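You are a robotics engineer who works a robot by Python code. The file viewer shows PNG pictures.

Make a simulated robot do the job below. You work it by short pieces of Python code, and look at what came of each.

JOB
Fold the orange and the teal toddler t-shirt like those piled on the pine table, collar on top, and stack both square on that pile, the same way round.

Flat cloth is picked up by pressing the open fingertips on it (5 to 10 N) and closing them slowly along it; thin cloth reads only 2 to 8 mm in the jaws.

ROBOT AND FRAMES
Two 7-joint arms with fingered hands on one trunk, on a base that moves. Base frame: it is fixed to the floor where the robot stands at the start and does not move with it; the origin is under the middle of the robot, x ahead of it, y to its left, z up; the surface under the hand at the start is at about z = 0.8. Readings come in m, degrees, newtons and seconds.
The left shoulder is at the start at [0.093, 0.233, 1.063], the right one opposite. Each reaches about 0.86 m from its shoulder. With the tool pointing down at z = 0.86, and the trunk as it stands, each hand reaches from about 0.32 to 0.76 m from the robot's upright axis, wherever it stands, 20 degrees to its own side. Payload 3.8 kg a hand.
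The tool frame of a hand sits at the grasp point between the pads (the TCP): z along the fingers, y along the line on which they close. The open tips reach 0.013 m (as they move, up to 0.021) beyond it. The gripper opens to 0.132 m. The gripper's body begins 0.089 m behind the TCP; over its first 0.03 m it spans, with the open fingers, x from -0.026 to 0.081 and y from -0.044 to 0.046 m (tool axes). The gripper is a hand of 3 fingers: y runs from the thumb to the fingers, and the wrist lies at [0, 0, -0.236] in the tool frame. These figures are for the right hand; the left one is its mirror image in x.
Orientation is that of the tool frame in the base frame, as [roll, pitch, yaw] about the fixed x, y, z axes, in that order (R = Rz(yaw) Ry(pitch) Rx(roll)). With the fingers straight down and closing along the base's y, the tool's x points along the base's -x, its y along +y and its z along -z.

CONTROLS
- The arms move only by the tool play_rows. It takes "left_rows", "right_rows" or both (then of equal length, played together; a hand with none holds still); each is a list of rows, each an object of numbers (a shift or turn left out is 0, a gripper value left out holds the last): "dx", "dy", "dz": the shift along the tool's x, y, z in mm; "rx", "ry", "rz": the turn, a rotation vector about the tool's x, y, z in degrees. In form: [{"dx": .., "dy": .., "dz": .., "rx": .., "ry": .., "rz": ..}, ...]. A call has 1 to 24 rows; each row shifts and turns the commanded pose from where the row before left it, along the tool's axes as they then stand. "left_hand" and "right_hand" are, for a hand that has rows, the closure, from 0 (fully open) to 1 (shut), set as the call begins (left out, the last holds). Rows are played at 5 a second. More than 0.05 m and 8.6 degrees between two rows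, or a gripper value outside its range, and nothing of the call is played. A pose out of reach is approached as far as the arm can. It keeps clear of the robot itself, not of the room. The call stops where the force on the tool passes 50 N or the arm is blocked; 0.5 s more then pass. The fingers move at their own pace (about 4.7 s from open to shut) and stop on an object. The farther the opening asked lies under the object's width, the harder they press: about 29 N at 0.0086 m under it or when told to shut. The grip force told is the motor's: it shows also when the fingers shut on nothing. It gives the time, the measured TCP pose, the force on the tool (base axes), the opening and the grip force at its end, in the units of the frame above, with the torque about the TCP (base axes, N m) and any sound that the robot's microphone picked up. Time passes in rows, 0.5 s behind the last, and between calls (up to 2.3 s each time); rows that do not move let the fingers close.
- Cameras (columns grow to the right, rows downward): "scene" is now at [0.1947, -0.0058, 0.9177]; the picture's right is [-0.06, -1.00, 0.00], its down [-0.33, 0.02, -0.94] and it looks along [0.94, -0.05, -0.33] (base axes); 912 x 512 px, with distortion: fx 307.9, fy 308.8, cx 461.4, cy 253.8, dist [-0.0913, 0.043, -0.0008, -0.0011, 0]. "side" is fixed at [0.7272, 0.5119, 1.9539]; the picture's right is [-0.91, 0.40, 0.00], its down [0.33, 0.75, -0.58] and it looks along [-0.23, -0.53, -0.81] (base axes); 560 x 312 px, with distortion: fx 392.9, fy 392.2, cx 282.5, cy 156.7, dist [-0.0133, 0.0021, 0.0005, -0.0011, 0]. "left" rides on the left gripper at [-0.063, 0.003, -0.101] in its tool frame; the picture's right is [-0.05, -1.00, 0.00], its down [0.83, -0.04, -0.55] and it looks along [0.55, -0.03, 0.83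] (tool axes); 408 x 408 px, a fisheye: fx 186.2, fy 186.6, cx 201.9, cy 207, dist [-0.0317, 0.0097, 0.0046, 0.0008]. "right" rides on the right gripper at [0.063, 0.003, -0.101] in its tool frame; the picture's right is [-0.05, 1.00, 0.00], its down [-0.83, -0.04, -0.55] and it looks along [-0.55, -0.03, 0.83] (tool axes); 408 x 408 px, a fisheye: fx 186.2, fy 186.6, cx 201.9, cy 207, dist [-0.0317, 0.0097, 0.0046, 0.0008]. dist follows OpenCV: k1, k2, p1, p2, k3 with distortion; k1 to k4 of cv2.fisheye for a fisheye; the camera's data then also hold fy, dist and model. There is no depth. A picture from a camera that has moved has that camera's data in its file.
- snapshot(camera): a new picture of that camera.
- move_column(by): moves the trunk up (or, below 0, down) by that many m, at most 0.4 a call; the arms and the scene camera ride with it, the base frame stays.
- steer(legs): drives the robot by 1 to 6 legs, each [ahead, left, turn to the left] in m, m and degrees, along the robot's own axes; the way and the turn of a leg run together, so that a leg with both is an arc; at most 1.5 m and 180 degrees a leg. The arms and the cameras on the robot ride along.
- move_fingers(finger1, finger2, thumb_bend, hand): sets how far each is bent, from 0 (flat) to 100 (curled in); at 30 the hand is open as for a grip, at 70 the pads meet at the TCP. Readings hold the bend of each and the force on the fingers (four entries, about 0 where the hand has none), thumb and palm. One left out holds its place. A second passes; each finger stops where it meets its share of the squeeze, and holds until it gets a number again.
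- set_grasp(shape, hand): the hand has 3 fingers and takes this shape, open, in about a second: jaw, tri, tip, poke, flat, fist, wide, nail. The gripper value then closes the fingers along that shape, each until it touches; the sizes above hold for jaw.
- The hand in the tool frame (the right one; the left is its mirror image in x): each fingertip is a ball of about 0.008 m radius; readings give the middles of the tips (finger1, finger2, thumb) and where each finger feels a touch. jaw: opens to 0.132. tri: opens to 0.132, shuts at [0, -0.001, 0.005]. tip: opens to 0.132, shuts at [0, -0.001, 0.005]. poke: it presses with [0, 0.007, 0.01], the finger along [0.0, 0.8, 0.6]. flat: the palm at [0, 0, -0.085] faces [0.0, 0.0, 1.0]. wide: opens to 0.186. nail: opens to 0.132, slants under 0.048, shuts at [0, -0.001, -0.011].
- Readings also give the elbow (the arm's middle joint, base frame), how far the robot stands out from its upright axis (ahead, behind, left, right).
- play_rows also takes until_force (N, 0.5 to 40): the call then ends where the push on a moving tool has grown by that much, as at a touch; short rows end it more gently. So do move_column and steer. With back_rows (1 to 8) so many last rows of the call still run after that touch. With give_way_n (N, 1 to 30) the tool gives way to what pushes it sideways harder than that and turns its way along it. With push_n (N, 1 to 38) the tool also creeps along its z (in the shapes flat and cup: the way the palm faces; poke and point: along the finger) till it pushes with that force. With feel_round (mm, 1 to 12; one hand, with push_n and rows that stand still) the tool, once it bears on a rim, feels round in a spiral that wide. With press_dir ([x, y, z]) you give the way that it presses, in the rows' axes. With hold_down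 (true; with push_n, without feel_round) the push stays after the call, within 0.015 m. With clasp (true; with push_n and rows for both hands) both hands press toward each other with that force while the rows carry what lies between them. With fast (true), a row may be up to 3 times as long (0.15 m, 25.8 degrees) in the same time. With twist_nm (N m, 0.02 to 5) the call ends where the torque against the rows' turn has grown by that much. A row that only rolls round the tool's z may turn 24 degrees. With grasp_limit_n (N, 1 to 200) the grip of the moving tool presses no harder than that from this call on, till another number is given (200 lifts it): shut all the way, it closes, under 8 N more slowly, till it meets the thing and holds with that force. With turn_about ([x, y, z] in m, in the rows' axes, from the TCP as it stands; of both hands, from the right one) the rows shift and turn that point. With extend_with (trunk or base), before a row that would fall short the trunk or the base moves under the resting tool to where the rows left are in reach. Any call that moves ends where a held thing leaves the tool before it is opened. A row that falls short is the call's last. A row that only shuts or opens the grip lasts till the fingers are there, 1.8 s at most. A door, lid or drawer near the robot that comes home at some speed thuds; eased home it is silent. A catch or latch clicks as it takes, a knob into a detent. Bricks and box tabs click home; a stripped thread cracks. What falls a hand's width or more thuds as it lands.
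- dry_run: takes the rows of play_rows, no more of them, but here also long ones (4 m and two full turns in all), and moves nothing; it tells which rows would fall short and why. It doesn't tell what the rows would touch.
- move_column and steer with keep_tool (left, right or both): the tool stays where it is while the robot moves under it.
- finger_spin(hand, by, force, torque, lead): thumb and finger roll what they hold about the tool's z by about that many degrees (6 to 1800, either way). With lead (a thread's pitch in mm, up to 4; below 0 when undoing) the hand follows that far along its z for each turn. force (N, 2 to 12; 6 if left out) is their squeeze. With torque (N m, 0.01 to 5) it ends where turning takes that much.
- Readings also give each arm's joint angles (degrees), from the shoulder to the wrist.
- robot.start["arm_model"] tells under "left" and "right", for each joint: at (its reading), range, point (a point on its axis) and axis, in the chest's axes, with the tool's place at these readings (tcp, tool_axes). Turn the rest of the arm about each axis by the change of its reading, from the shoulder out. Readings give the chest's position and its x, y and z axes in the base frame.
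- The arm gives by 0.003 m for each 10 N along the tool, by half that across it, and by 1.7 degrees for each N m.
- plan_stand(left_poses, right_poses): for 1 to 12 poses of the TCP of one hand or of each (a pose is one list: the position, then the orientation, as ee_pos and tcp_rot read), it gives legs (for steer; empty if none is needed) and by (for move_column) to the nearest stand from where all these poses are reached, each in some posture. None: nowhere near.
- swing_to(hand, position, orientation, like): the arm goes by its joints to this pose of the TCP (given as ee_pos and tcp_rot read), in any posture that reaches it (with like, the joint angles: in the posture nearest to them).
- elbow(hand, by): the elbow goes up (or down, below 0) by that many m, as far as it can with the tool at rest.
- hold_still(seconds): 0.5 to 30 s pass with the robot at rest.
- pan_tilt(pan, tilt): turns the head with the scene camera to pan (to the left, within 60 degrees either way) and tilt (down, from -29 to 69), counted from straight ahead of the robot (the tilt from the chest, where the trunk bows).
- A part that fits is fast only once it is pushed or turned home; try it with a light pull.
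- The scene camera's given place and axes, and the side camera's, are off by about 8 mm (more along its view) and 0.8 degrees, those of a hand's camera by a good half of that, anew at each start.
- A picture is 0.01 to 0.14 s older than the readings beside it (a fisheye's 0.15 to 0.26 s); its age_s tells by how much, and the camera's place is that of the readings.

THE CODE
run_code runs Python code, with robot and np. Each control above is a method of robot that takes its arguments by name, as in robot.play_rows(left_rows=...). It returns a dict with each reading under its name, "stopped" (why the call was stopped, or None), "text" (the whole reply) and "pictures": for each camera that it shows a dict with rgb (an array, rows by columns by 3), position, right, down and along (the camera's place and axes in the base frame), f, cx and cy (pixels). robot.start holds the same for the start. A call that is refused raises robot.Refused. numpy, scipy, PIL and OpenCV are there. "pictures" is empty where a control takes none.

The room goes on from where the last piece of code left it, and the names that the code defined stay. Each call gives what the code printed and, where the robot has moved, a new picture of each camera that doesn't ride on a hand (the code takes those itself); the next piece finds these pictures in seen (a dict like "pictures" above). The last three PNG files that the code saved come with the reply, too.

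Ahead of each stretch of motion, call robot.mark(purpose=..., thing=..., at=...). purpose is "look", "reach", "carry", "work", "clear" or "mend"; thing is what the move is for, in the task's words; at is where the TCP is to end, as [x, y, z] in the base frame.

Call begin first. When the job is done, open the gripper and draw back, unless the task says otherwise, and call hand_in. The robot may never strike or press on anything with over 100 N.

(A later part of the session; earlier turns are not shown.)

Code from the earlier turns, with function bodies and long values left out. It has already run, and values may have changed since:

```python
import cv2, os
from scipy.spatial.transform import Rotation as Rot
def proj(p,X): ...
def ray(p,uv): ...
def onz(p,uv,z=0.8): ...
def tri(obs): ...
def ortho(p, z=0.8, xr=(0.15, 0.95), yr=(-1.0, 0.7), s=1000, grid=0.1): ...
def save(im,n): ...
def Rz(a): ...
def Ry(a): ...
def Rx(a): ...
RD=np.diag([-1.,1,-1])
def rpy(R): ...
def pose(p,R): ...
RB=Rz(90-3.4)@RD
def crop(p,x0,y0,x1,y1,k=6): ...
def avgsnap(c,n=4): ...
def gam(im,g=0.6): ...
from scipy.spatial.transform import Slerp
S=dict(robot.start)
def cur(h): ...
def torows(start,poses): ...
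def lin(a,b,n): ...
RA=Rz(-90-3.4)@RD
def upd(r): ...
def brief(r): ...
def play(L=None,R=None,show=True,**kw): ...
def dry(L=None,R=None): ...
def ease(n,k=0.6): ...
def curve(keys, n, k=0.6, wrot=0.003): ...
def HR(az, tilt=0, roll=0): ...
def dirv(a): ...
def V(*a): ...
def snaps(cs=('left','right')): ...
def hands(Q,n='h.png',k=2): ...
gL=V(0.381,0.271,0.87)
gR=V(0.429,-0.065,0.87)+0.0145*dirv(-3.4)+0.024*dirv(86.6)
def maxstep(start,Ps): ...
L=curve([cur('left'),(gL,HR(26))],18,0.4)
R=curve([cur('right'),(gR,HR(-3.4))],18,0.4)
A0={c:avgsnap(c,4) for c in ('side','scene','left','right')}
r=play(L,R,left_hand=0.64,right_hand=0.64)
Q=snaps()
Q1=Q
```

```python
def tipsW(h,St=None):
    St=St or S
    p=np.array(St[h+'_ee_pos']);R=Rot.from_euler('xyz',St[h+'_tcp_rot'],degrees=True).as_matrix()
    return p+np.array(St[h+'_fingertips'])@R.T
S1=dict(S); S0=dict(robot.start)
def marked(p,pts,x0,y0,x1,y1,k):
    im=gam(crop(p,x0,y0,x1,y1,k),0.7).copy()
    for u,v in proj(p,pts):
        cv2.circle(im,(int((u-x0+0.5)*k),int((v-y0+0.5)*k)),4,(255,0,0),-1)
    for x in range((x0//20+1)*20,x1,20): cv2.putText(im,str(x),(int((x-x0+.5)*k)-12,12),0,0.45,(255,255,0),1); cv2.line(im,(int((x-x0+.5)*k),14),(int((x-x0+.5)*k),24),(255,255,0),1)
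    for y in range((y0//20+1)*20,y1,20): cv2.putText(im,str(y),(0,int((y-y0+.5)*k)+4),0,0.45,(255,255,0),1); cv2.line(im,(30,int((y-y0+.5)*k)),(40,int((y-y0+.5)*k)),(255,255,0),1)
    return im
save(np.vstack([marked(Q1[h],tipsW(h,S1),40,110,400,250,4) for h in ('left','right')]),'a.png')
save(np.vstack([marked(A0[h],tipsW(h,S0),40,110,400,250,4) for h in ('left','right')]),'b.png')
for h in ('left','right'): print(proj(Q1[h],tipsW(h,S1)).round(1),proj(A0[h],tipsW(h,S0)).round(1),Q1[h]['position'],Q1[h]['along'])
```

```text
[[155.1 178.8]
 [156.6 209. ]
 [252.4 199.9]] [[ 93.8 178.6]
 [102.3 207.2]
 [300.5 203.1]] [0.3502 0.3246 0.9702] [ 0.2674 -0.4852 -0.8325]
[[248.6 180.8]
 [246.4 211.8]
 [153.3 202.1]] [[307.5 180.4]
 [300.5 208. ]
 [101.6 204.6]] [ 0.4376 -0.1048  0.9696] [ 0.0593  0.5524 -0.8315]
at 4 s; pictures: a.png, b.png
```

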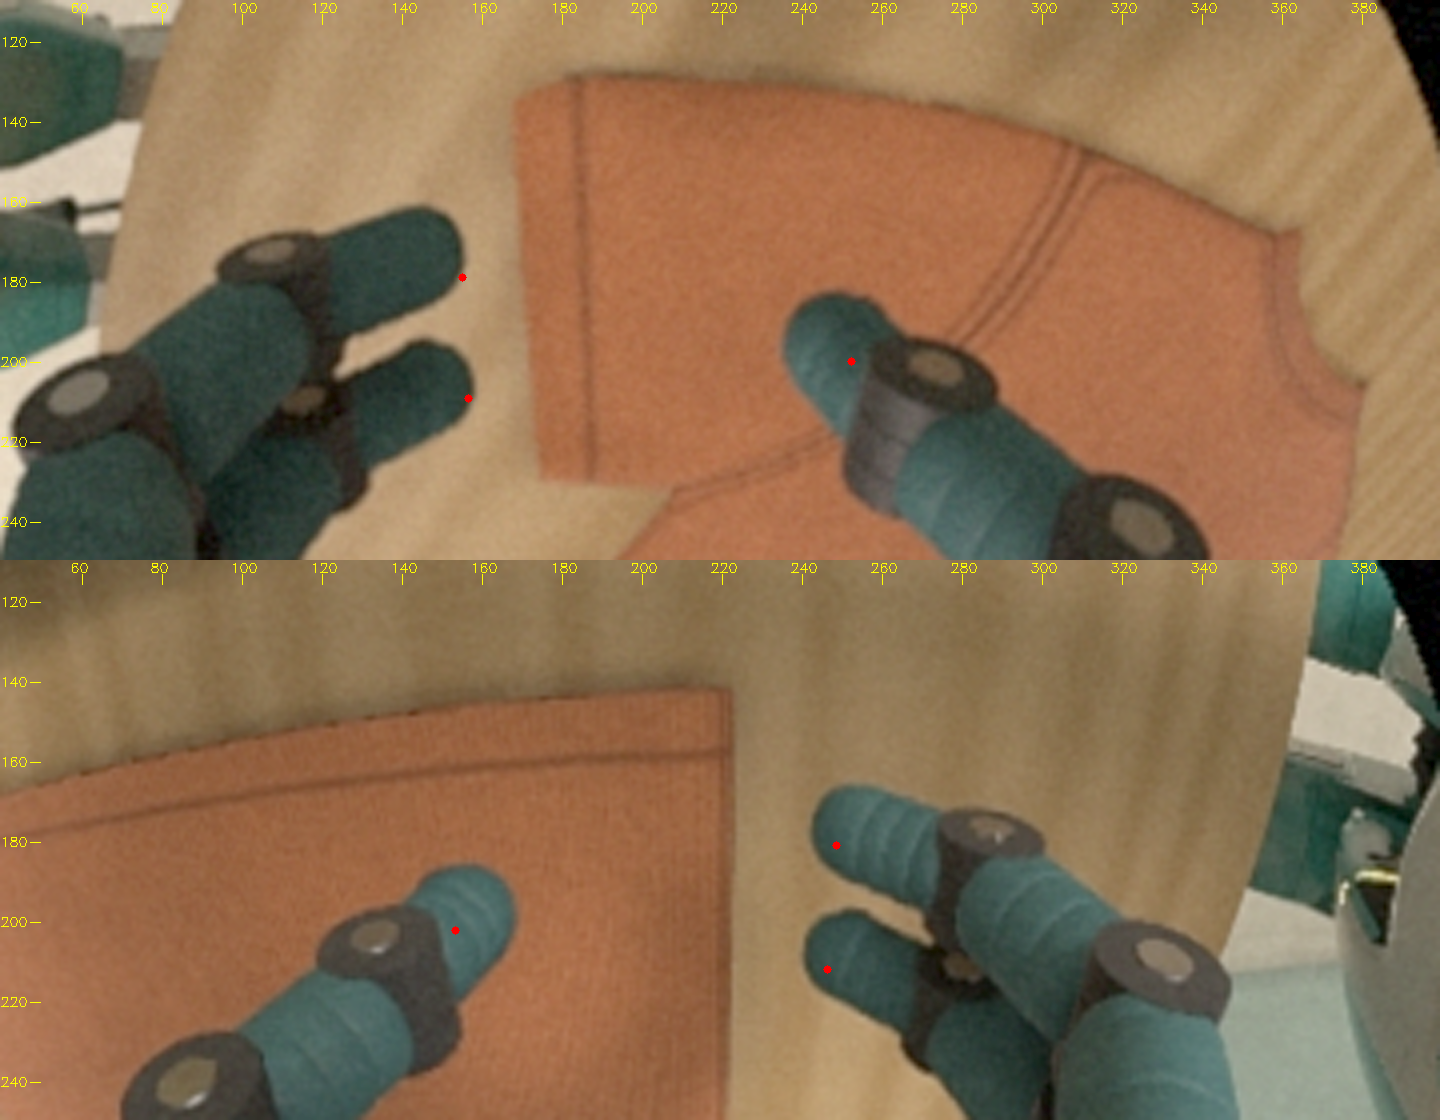

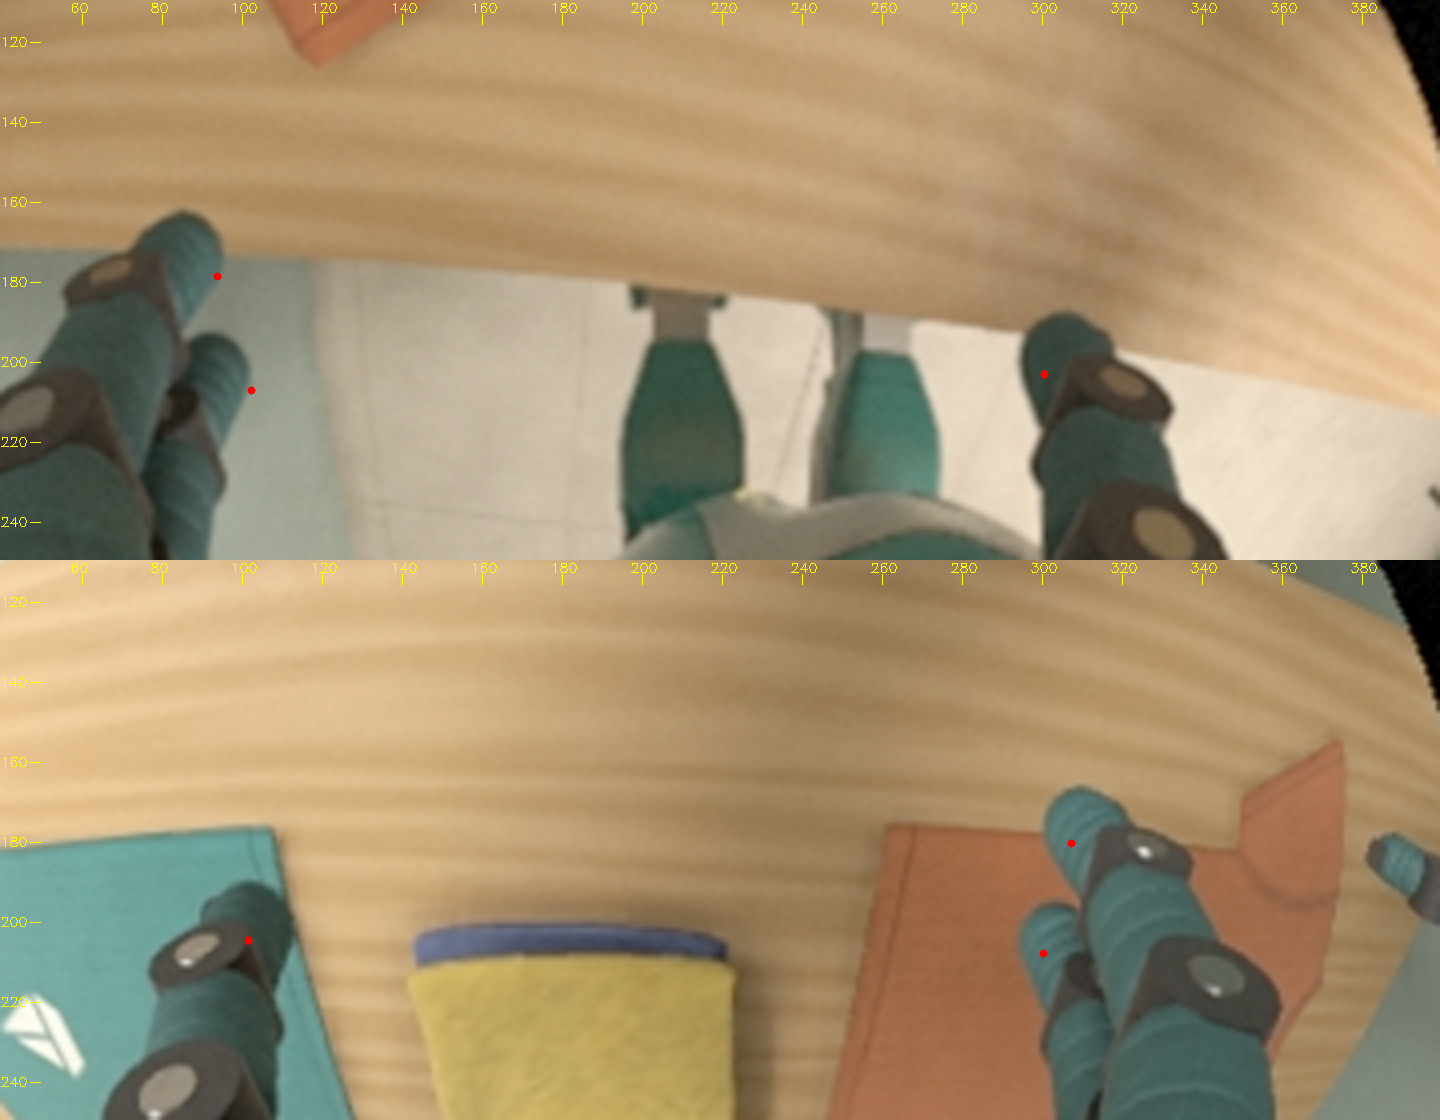

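```python
from scipy.optimize import least_squares
def corr(p,c,dp=None):
    M=np.array([p['right'],p['down'],p['along']],float).T
    U,_,Vt=np.linalg.svd(M);M=U@Vt
    q=dict(p); q['position']=np.asarray(p['position'])+M@c[:3]+(0 if dp is None else dp)
    M2=M@Rot.from_rotvec(c[3:6]).as_matrix(); q['right'],q['down'],q['along']=M2.T; return q
views=[('left',Q1['left'],dict(T=(168,134.5),K=(174.5,229.5),A=(207.5,231.5),Hn=(140.5,308),Hf=(248.5,330.5),Cn=(364.5,166.5),Cf=(381,205))),
('right',Q1['right'],dict(Hn=(222.3,141.5),A=(220,295.5),K=(242.5,291.5),T=(260.3,307.8))),
('left',A0['left'],dict(T=(119,126.5),K=(174.5,94),A=(169.5,70.5),Hn=(327,104))),
('right',A0['right'],dict(Hn=(261.5,175.5),T=(374,154.5),K=(350,168.5),A=(349,182),Hf=(240.5,274),tHn=(107.3,176.3),tHf=(137,271),tT=(13.5,155.5),tA=(35,181))),
('side',A0['side'],dict(Hn=(296,195.3),Hf=(199,227),A=(328.3,265.7),K=(337.3,257.3),T=(367.3,280.7),tHn=(263.3,124.3),tHf=(178,148.7),tT=(258.7,61.3),tA=(244,78.7))),
('scene',A0['scene'],dict(Hn=(519.3,300.8),Hf=(492.3,215.3),A=(213.3,302.3),K=(193.8,325.8),Cn=(142.3,260.3)))]
tipobs=[('left',Q1['left'],tipsW('left',S1),[(143.5,173),(146,205.5),(248,195.5)]),('right',Q1['right'],tipsW('right',S1),[(254.5,178),(252,208.5),(155.5,198.5)]),
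('left',A0['left'],tipsW('left',S0),[(84.5,173.5),(92,203),(305.5,198.5)]),('right',A0['right'],tipsW('right',S0),[(311,177),(304.5,205),(101.5,200.5)])]
cams=['left','right','side','scene']
def BA(views,tipobs,zprior=(0.803,0.01)):
    names=sorted({k for v in views for k in v[2]})
    X0={}
    for c,p,o in views:
        for k,uv in o.items(): X0.setdefault(k,onz(p,[uv],0.803)[0][:2])
    nv=len(views)
    def unpack(x):
        C={c:x[6*i:6*i+6] for i,c in enumerate(cams)}; z=x[24]; dp=x[25:25+3*nv].reshape(nv,3); pts={n:np.r_[x[25+3*nv+2*i:27+3*nv+2*i],z] for i,n in enumerate(names)}
        return C,z,dp,pts
    def res(x):
        C,z,dp,pts=unpack(x);r=[]
        for i,(c,p,o) in enumerate(views):
            q=corr(p,C[c],dp[i])
            r+=list((proj(q,np.array([pts[k] for k in o]))-np.array(list(o.values()))).ravel()/0.8)
            r+=list(dp[i]/(0.002 if c in('left','right') else 1e-4))
        for c,p,T,uv in tipobs: r+=list((proj(corr(p,C[c]),T)-np.array(uv)).ravel()/2.5)
        for c in cams:
            k=1 if c in('left','right') else 2
            r+=list(C[c][:3]/(0.003*k))+list(C[c][3:]/(0.007*k))
        r.append((z-zprior[0])/zprior[1])
        return np.array(r)
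    x0=np.r_[np.zeros(24),0.803,np.zeros(3*nv),np.concatenate([X0[n] for n in names])]
    s=least_squares(res,x0,x_scale=0.01,loss='soft_l1',f_scale=2)
    C,z,dp,pts=unpack(s.x)
    print('rms',np.sqrt(np.mean(s.fun**2)),'max',np.abs(s.fun).max(),'z',z)
    for c in cams: print(c,(C[c][:3]*1000).round(1),np.degrees(C[c][3:]).round(2))
    print((dp*1000).round(1))
    for n in names: print(n,pts[n].round(4))
    return C,z,pts
CAL,ZT,PT=BA(views,tipobs)
def cs(c,n=1): return corr(avgsnap(c,n),CAL[c])
def snaps(cs_=('left','right'),n=1): return {c:cs(c,n) for c in cs_}
save(np.hstack([ortho(corr(Q1[c],CAL[c]),z=ZT,xr=(0.25,0.9),yr=(-0.2,0.5),s=1200,grid=0.05) for c in ('left','right')]),'o.png')
save(ortho(corr(A0['side'],CAL['side']),z=ZT),'o1.png')
```

```text
rms 0.7464076573237179 max 2.971716351891942 z 0.8046217950103736
left [3.8 1.6 8.2] [-0.45  0.18 -0.16]
right [-2.6  2.9  1.5] [ 0.46  0.16 -0.17]
side [0.9 0.4 0.9] [-0.32  0.09  0.09]
scene [ 4.3 -7.6  4. ] [ 0.16 -1.48  0.79]
[[ 3.1  0.1  0.7]
 [-2.7 -1.5  0.8]
 [ 0.3  2.7 -1.4]
 [-1.1 -0.5 -0.6]
 [-0.   0.  -0. ]
 [ 0.  -0.   0. ]]
A [0.4358 0.1979 0.8046]
Cf [0.6584 0.3687 0.8046]
Cn [0.5588 0.3773 0.8046]
Hf [ 0.7496 -0.0841  0.8046]
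Hn [ 0.4229 -0.0634  0.8046]
K [0.3988 0.1858 0.8046]
T [0.3501 0.2787 0.8046]
tA [ 0.3826 -0.6542  0.8046]
tHf [ 0.7303 -0.4116  0.8046]
tHn [ 0.4032 -0.3934  0.8046]
tT [ 0.2889 -0.7241  0.8046]
at 4 s; pictures: o.png, o1.png
```

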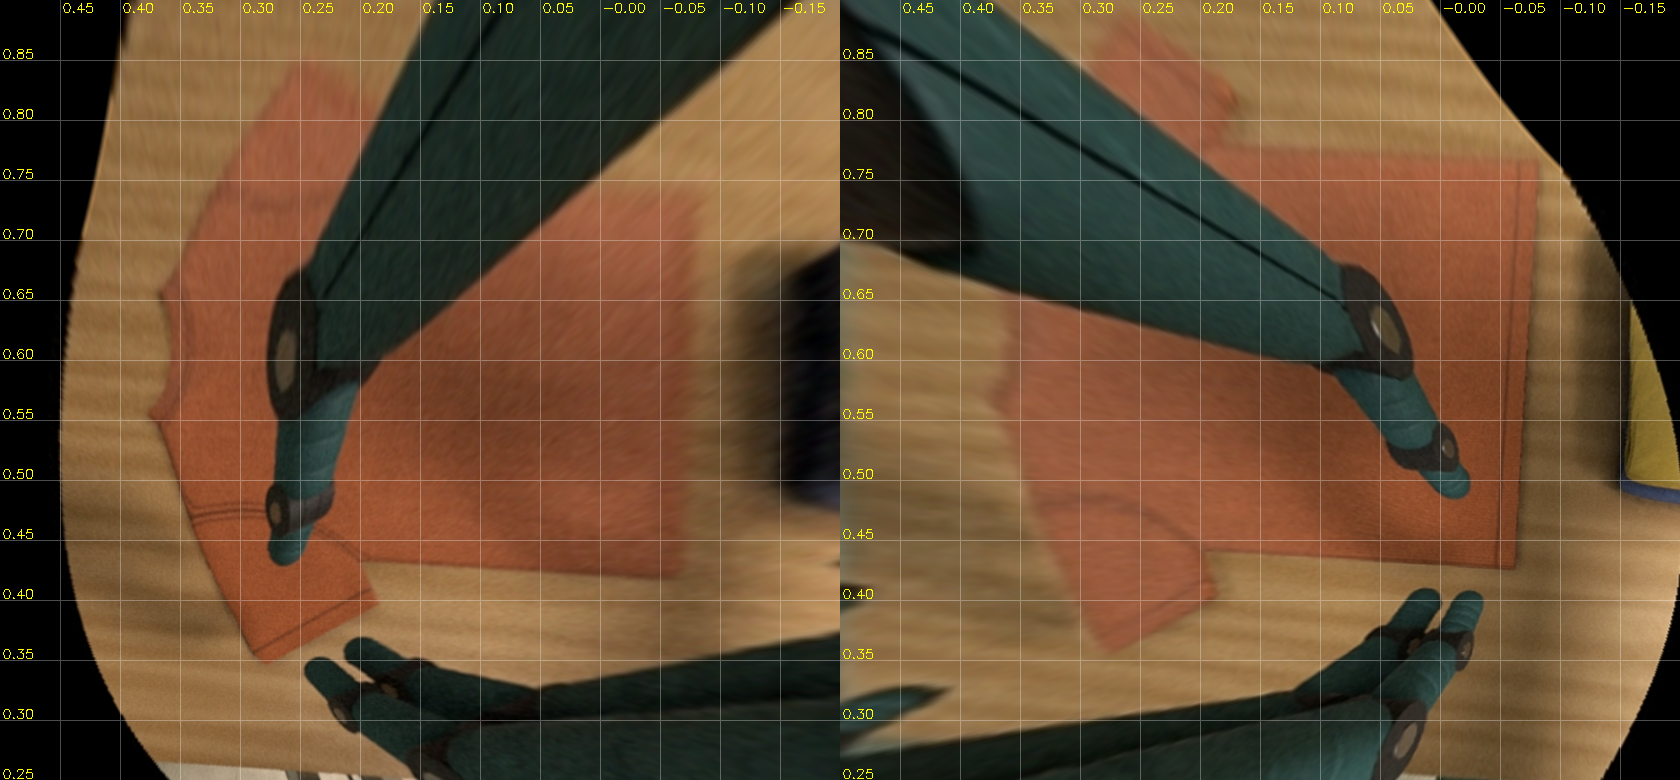

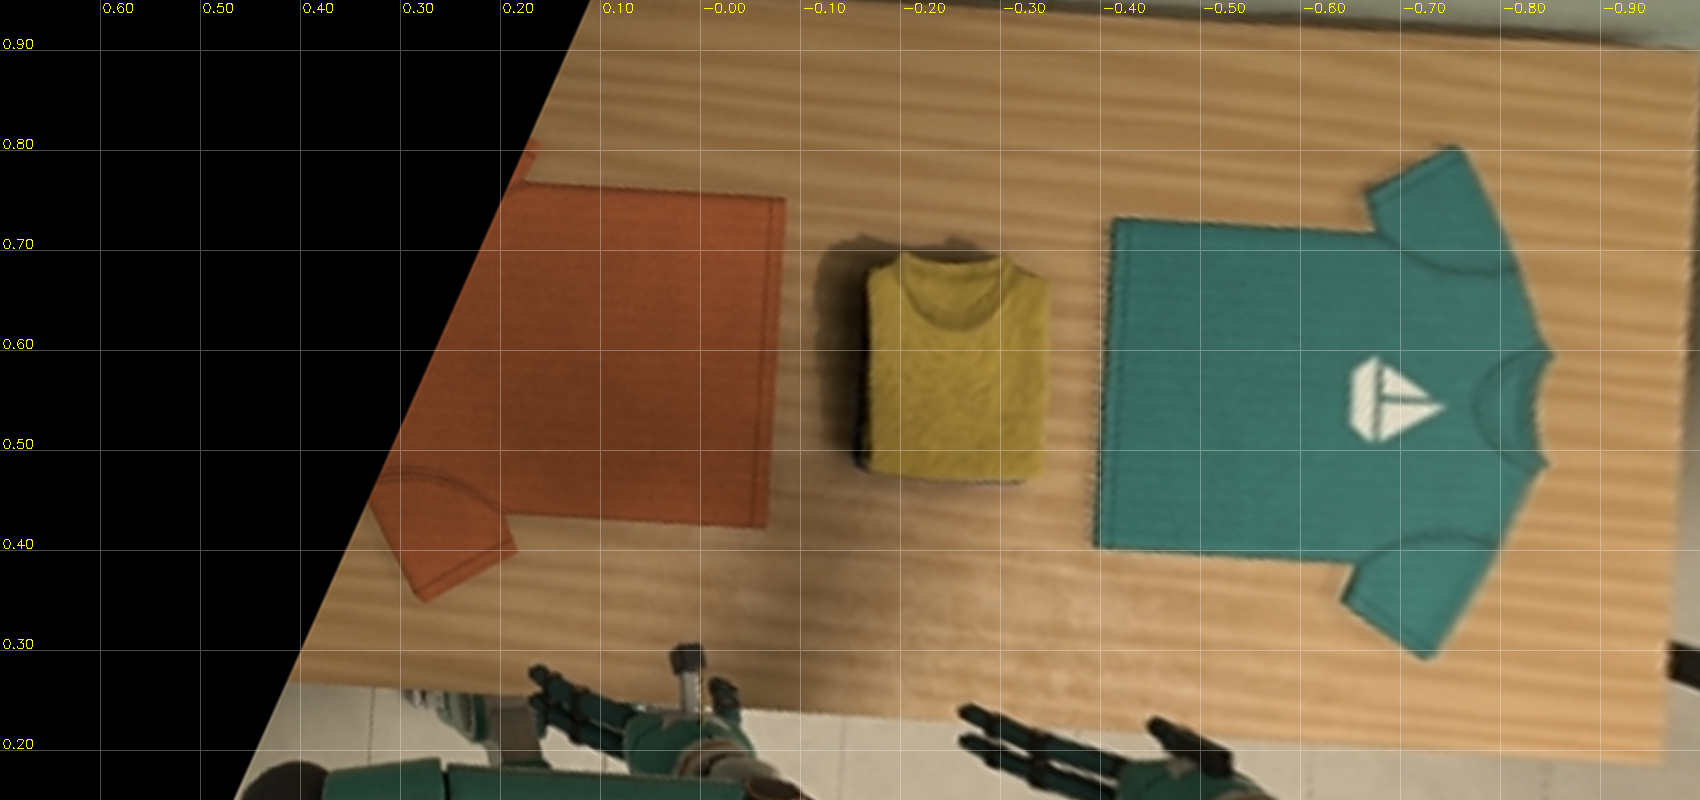

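```python
gL=V(0.374,0.264,0.822); gR=V(0.444,-0.039,0.822)
robot.mark(purpose='reach',thing='orange t-shirt (near sleeve and hem corner)',at=[0.374,0.264,0.813])
L=curve([cur('left'),(gL,HR(28))],5); R=curve([cur('right'),(gR,HR(-3.4))],5)
r=play(L,R)
Z=[{}]
r=upd(robot.play_rows(left_rows=Z*6,right_rows=Z*6,push_n=7)); brief(r)
print(tipsW('left').round(4),tipsW('right').round(4))
Q=snaps(); hands(Q)
```

```text
t 5.5 stopped None base [-0.0049, -0.0005, -0.1]
  left [0.3749, 0.2645, 0.8218] [-179.9, 0.0, -62.3] F [0.2, -0.2, 0.0] gap 0.0481 grip 0.1 ff [0.0, 0.1, 0.1, 0.0, 0.0, 0.1] J [110.5, 95.1, -83.3, 137.1, -85.5, 76.8, 94.4]
  right [0.4444, -0.0388, 0.8222] [-179.7, 0.0, -93.5] F [0.1, -0.3, 0.1] gap 0.0473 grip 0.0 ff [0.1, 0.1, 0.0, 0.0, 0.1, 0.0] J [119.5, 49.4, -82.9, 110.9, 94.7, -81.8, -89.2]
  * left joints allow a turn about the tool's z of [260.0, -70.0]
  * right joints allow a turn about the tool's z of [260.0, -80.0]
t 6.8 stopped None base [-0.005, -0.0005, -0.1]
  left [0.3737, 0.2643, 0.8126] [-179.7, -0.1, -62.3] F [0.3, 1.0, 7.2] gap 0.0484 grip 0.1 ff [1.6, 1.9, 0.0, 0.1, 0.0, 0.0] J [109.0, 94.6, -83.9, 137.2, -87.4, 75.7, 94.9]
  right [0.4452, -0.0387, 0.8156] [-179.2, 0.1, -93.6] F [-0.3, -1.2, 8.2] gap 0.0473 grip 0.1 ff [0.7, 0.8, 0.0, 0.0, 0.0, 0.1] J [118.8, 49.2, -83.3, 111.0, 93.4, -81.3, -88.9]
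  * left_mean force [0.08, 0.16, 1.6]
  * left_touch [[-0.0103, 0.0315, 0.0143], [0.0119, 0.0314, 0.0143], None]
  * right_mean force [-0.01, -0.6, 3.7]
  * right_touch [[0.0113, 0.032, 0.0141], [-0.0123, 0.031, 0.0148], None]
  * left joints allow a turn about the tool's z of [260.0, -70.0]
  * right joints allow a turn about the tool's z of [260.0, -80.0]
[[0.3407 0.2604 0.8069]
 [0.3508 0.2396 0.8073]
 [0.4031 0.2802 0.8088]] [[ 0.4142 -0.0489  0.8109]
 [ 0.4151 -0.0243  0.81  ]
 [ 0.4779 -0.0404  0.8119]]
at 7 s; pictures: scene, side, h.png
```

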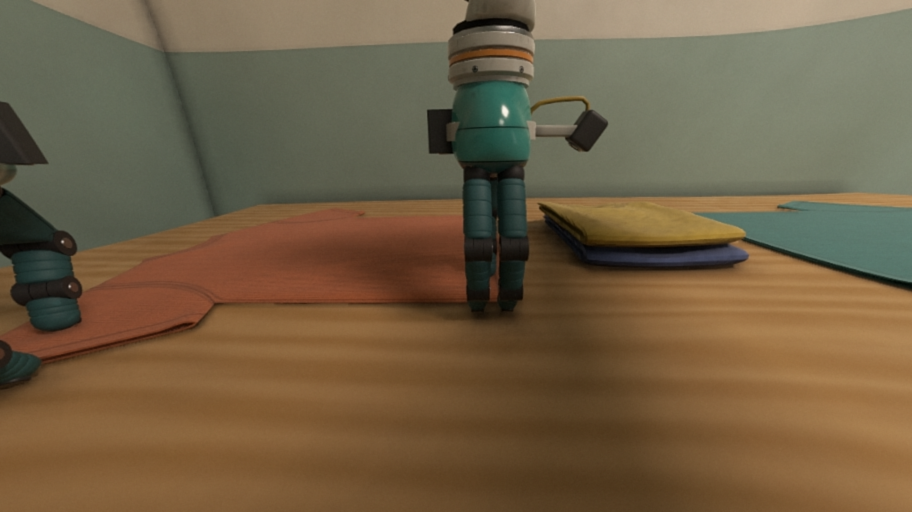

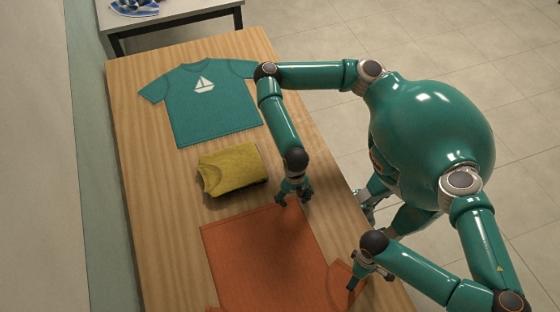

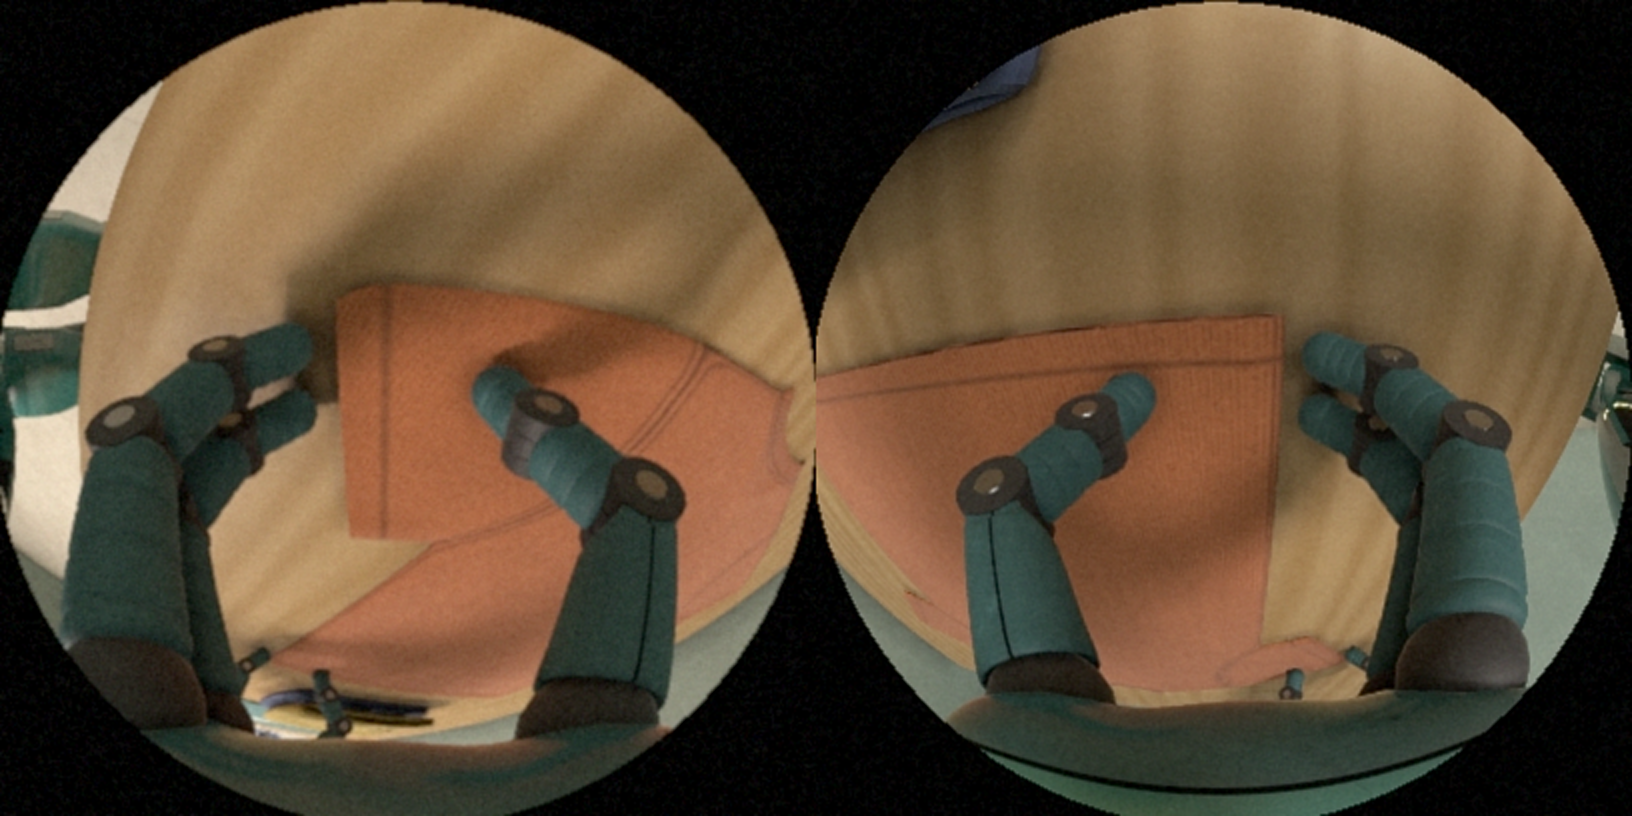

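```python
robot.mark(purpose='work',thing='orange t-shirt (pinch the near edge)',at=[0.392,0.274,0.813])
rows=[{'dy':-2.5}]*8+[{}]*4
r=upd(robot.play_rows(left_rows=rows,right_rows=rows,push_n=7,left_hand=1.0,right_hand=1.0)); brief(r)
print(r['left_fingertips'],r['right_fingertips'])
Q=snaps()
def zoomhands(Q,n='h.png'):
    save(np.hstack([gam(crop(Q[h],100,110,310,320,4),0.8) for h in ('left','right')]),n)
zoomhands(Q)
```

```text
t 9.8 stopped None base [-0.0049, -0.0005, -0.1]
  left [0.3923, 0.2734, 0.8124] [-179.7, -0.1, -62.4] F [0.6, 0.1, 4.6] gap 0.0 grip 29.2 ff [0.0, 0.0, 0.0, 0.0, 0.0, 0.0] J [108.6, 94.3, -83.5, 133.3, -86.8, 75.9, 91.1]
  right [0.4651, -0.0396, 0.8157] [-179.3, 0.1, -93.5] F [1.0, 0.1, 5.3] gap 0.0006 grip 28.6 ff [0.0, 0.1, 0.0, 0.0, 0.0, 0.1] J [118.4, 48.8, -82.9, 106.8, 93.7, -81.7, -92.7]
  * left_mean force [0.0, 0.07, 6.22]
  * right_mean force [0.37, -0.43, 7.18]
  * left joints allow a turn about the tool's z of [260.0, -80.0]
  * right joints allow a turn about the tool's z of [260.0, -70.0]
[[-0.0123, 0.0019, 0.0048], [0.0119, 0.0026, 0.0036], [-0.0003, -0.0102, 0.0032]] [[0.012, 0.0023, 0.0049], [-0.012, 0.0043, 0.0046], [-0.0001, -0.0106, 0.0028]]
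at 10 s; pictures: scene, side, h.png
```

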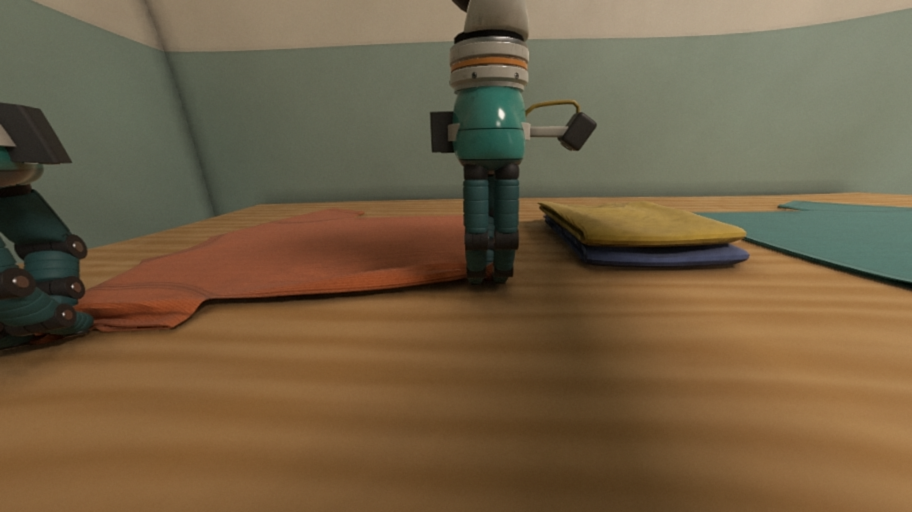

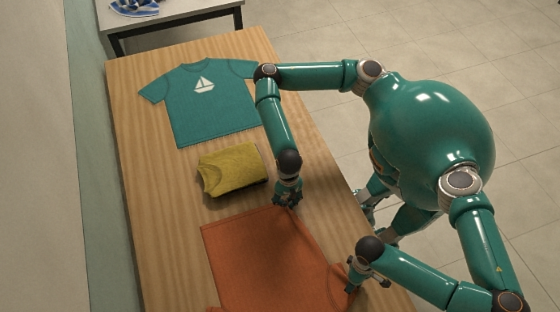

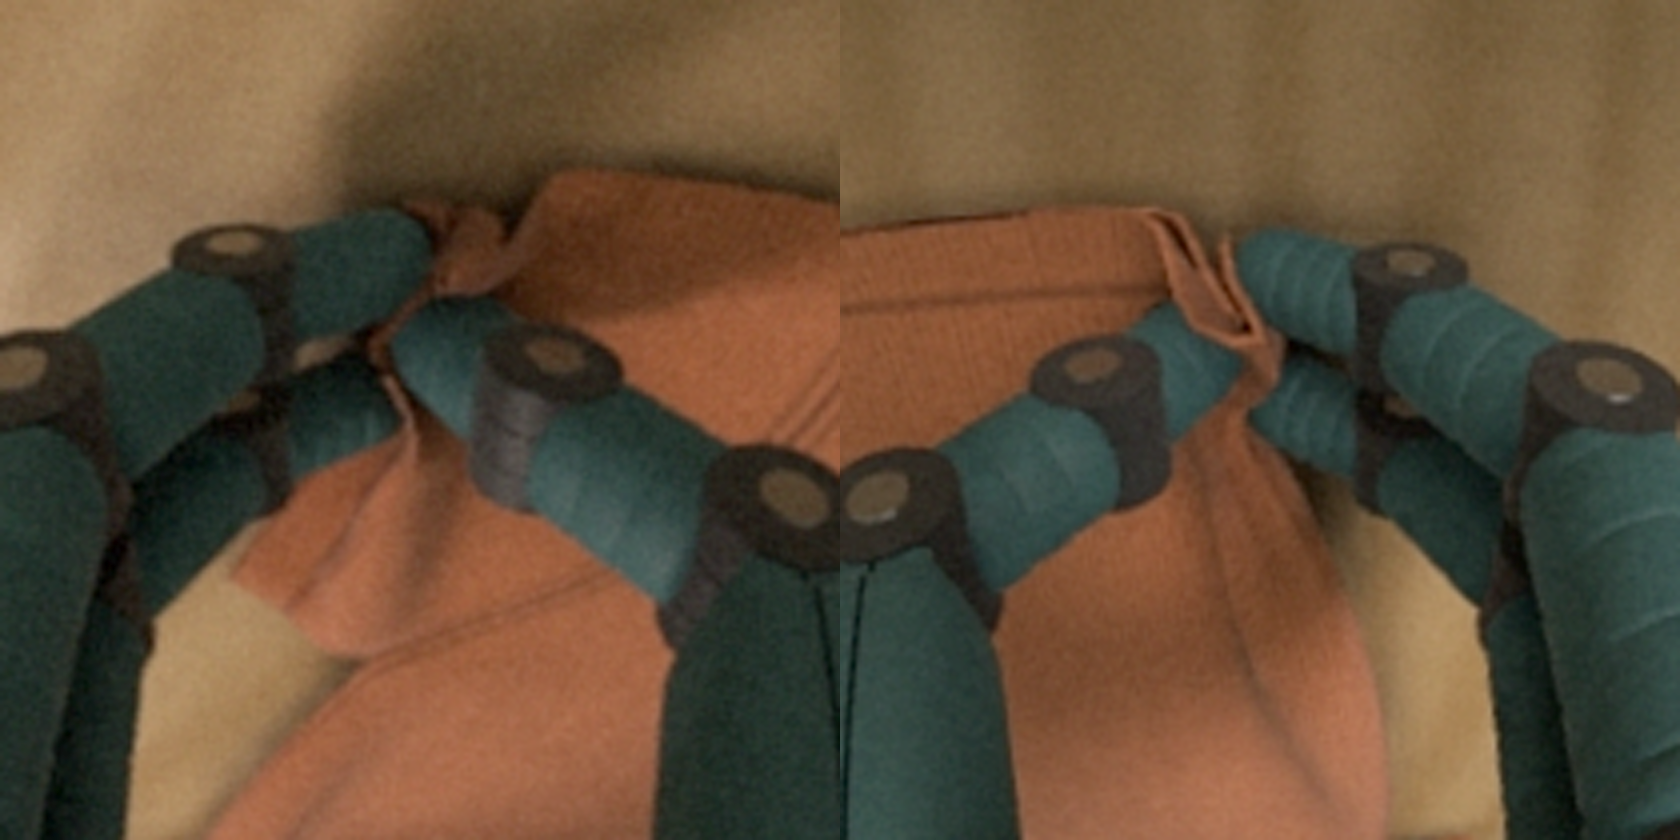

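```python
u=dirv(-3.4);v=dirv(86.6);UP=V(0,0,1)
def about(ax,a): return Rot.from_rotvec(np.asarray(ax)*np.radians(a)).as_matrix()
pL,RL=cur('left');pR,RR=cur('right')
L=curve([(pL,RL),(pL-0.02*u+0.022*UP,about(v,2)@HR(28)),(pL-0.125*u+0.035*UP,about(v,23)@HR(28))],14)
R=curve([(pR,RR),(pR-0.02*u+0.018*UP,HR(-3.4)),(pR-0.125*u+0.026*UP,HR(-3.4))],14)
# keep the two hands in step
ts=ease(14)
L=[(pL-0.125*t*u+0.035*(1-(1-t)**4)*UP,about(v,23*t)@HR(28)) for t in ts]
R=[(pR-0.125*t*u+0.026*(1-(1-t)**4)*UP,HR(-3.4)) for t in ts]
dry(L,R)
robot.mark(purpose='work',thing='orange t-shirt (draw nearer for the first side fold)',at=L[-1][0].tolist())
r=play(L,R)
Q=snaps(('left','right','side','scene')); hands(Q)
save(np.hstack([ortho(Q[c],z=ZT,xr=(0.2,0.85),yr=(-0.2,0.5),s=1200,grid=0.05) for c in ('left','side')]),'o.png')
```

```text
every row is in reach
t 13.0 stopped None base [-0.005, -0.0005, -0.1]
  left [0.267, 0.2809, 0.8455] [159.9, 11.8, -63.8] F [0.5, -0.5, -0.2] gap 0.0 grip 29.0 ff [0.1, 0.0, 0.0, 0.1, 0.1, 0.1] J [111.3, 99.0, -84.1, 139.7, -64.3, 88.0, 90.8]
  right [0.3397, -0.0322, 0.8399] [179.3, -0.1, -93.6] F [0.0, 0.4, -0.3] gap 0.0003 grip 28.8 ff [0.1, 0.0, 0.0, 0.0, 0.0, 0.1] J [122.0, 48.5, -80.1, 129.0, 96.9, -82.4, -69.7]
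  * left joints allow a turn about the tool's z of [260.0, -80.0]
  * right joints allow a turn about the tool's z of [240.0, -100.0]
at 13 s; pictures: scene, side, h.png, o.png
```

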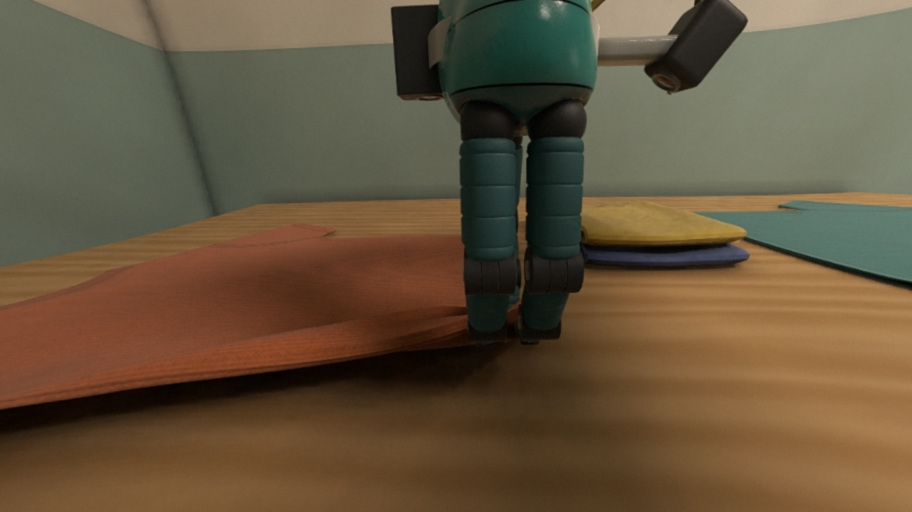

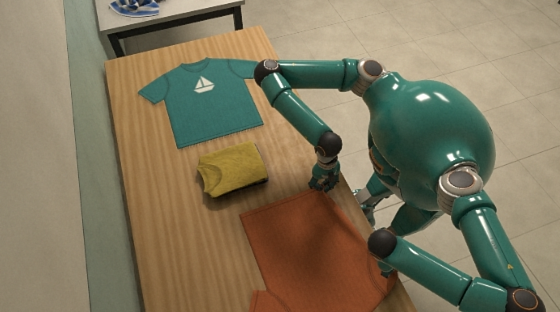

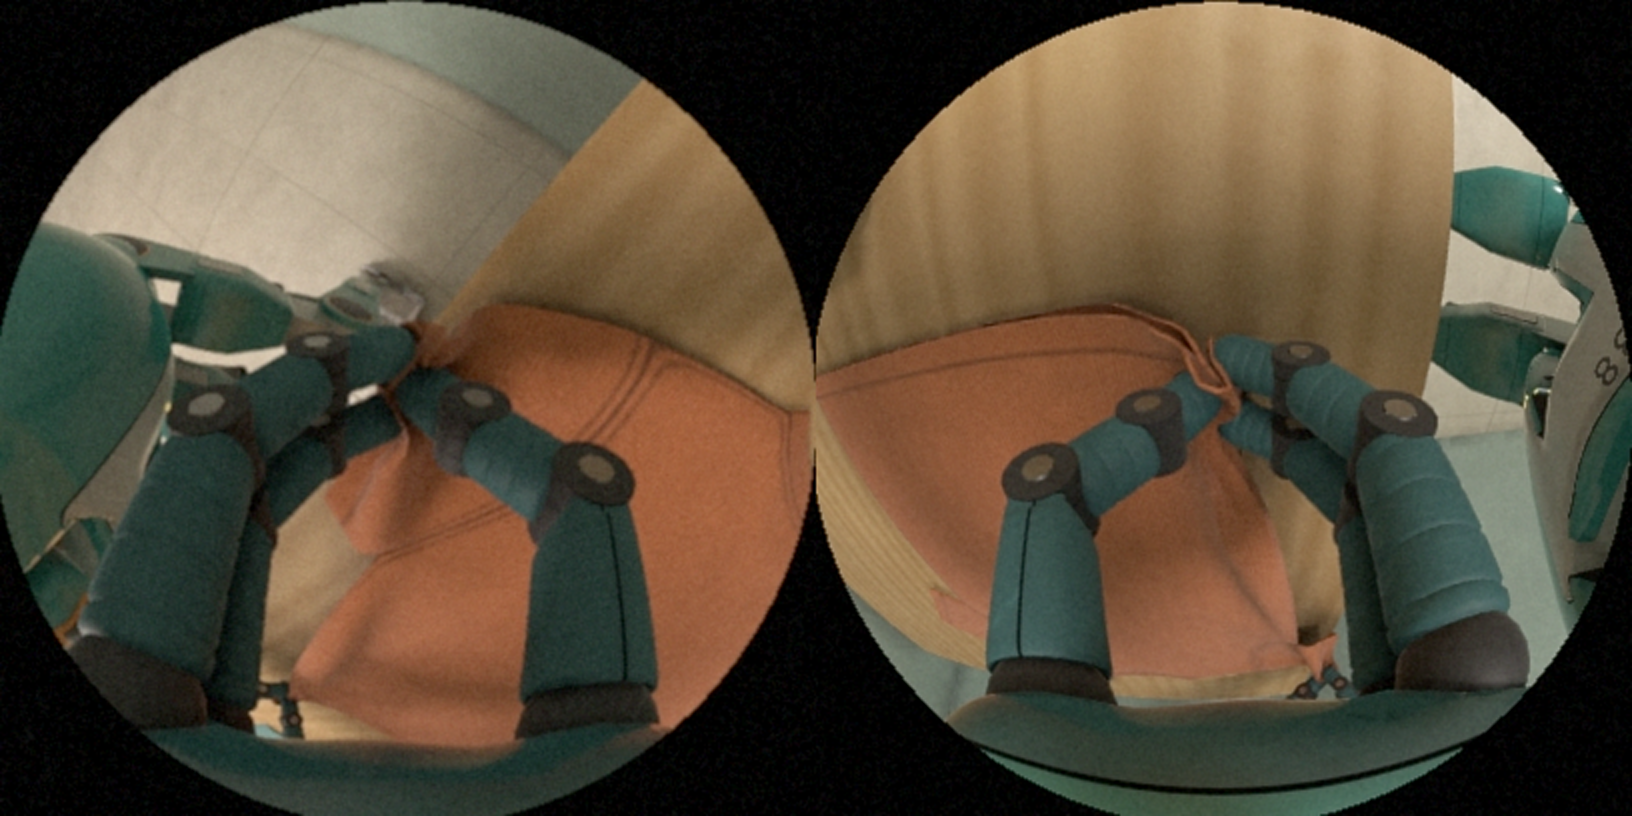

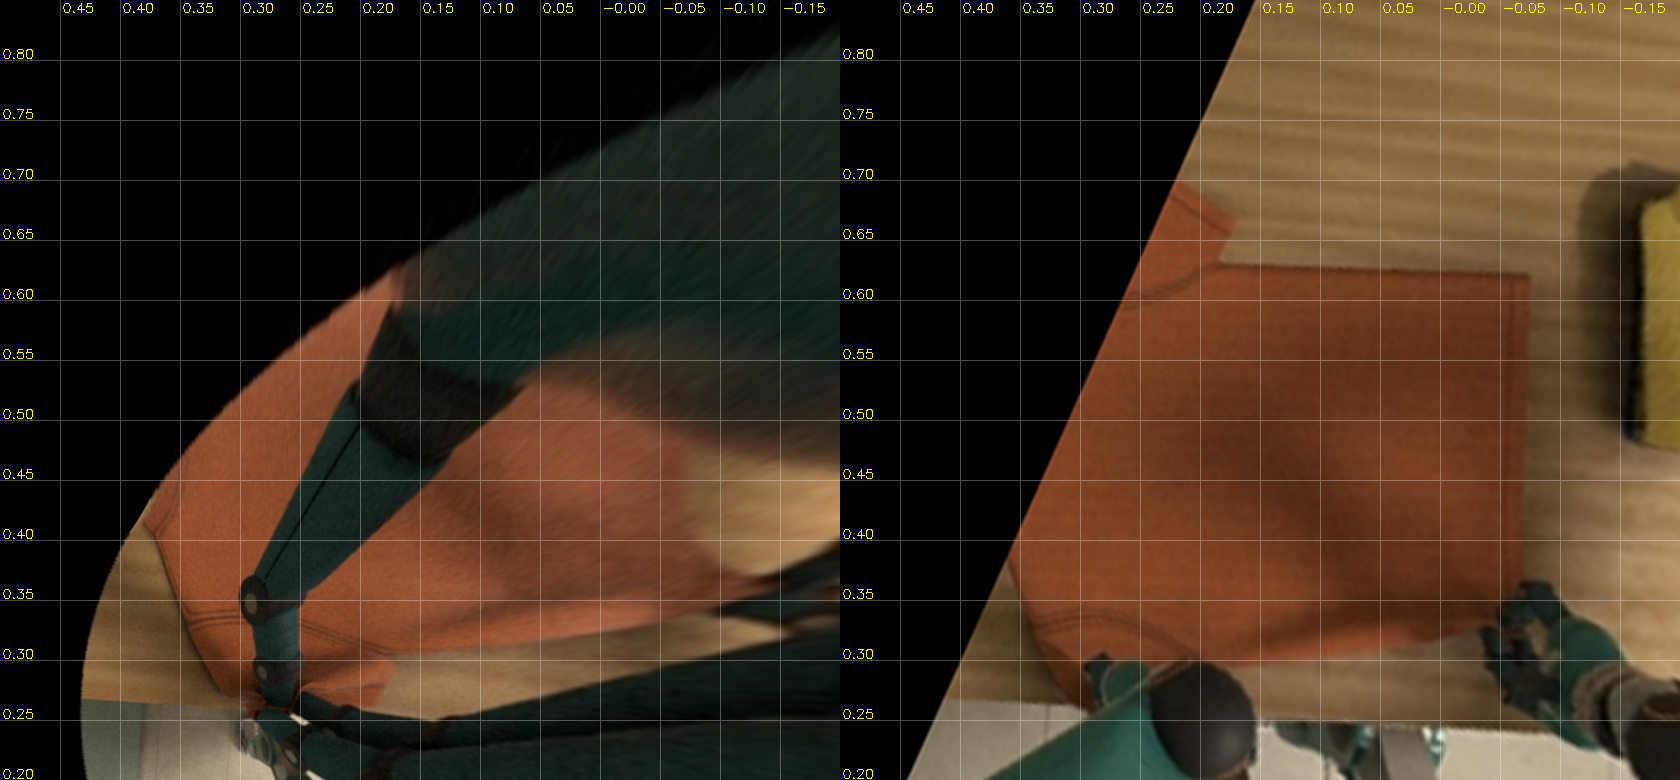

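```python
u=dirv(-2.2);v=dirv(87.8)
def arc(p0,p1,H,ts,pw=1.0):
    # arc from p0 to p1 that tops out near height H
    out=[]
    for t in ts:
        a=np.pi*t; f=(1-np.cos(a))/2; f=0.6*f+0.4*t
        q=p0+(p1-p0)*f; q=q.copy(); q[2]+= (H-(p0[2]+p1[2])/2)*np.sin(a)**pw; out.append(q)
    return out
pL,RL=cur('left');pR,RR=cur('right')
eL=V(0.497,0.265,0.824); eR=V(0.402,-0.037,0.824)
ts=ease(20,0.4)
L=[(q,about(v,23+2*t)@HR(28-61*t)) for q,t in zip(arc(pL,eL,0.908,ts),ts)]
R=[(q,about(v,25*t)@HR(-2.8)) for q,t in zip(arc(pR,eR,0.843,ts),ts)]
print([round(float(np.linalg.norm(a[0]-b[0])),3) for a,b in zip(L,R)])
dry(L,R)
robot.mark(purpose='work',thing='orange t-shirt (fold the near side in)',at=eL.tolist())
r=play(L,R)
def look(xr=(0.2,0.85),yr=(-0.2,0.5),cams=('left','right','side'),z=None,s=1000):
    global Q
    Q=snaps(('left','right','side','scene')); hands(Q)
    save(np.hstack([ortho(Q[c],z=z or ZT,xr=xr,yr=yr,s=s,grid=0.05) for c in cams]),'o.png')
look()
```

```text
[0.321, 0.32, 0.32, 0.319, 0.318, 0.317, 0.317, 0.316, 0.315, 0.315, 0.314, 0.314, 0.314, 0.314, 0.314, 0.315, 0.315, 0.316, 0.316, 0.317]
every row is in reach
t 17.5 stopped None base [-0.005, -0.0005, -0.1]
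  left [0.4971, 0.265, 0.8245] [158.1, -12.5, -120.5] F [0.6, -0.3, 0.4] gap 0.0 grip 29.1 ff [0.0, 0.0, 0.1, 0.1, 0.0, 0.1] J [107.4, 66.6, -78.1, 82.5, -70.1, 103.0, 8.0]
  right [0.4023, -0.0369, 0.8244] [155.2, -0.3, -92.6] F [-0.1, 0.2, 0.8] gap 0.0003 grip 29.1 ff [0.0, 0.0, 0.0, 0.0, 0.1, 0.0] J [113.0, 45.9, -78.1, 97.9, 115.0, -90.5, -101.5]
  * left joints allow a turn about the tool's z of [180.0, -170.0]
  * right joints allow a turn about the tool's z of [310.0, -70.0]
at 18 s; pictures: scene, side, h.png
```

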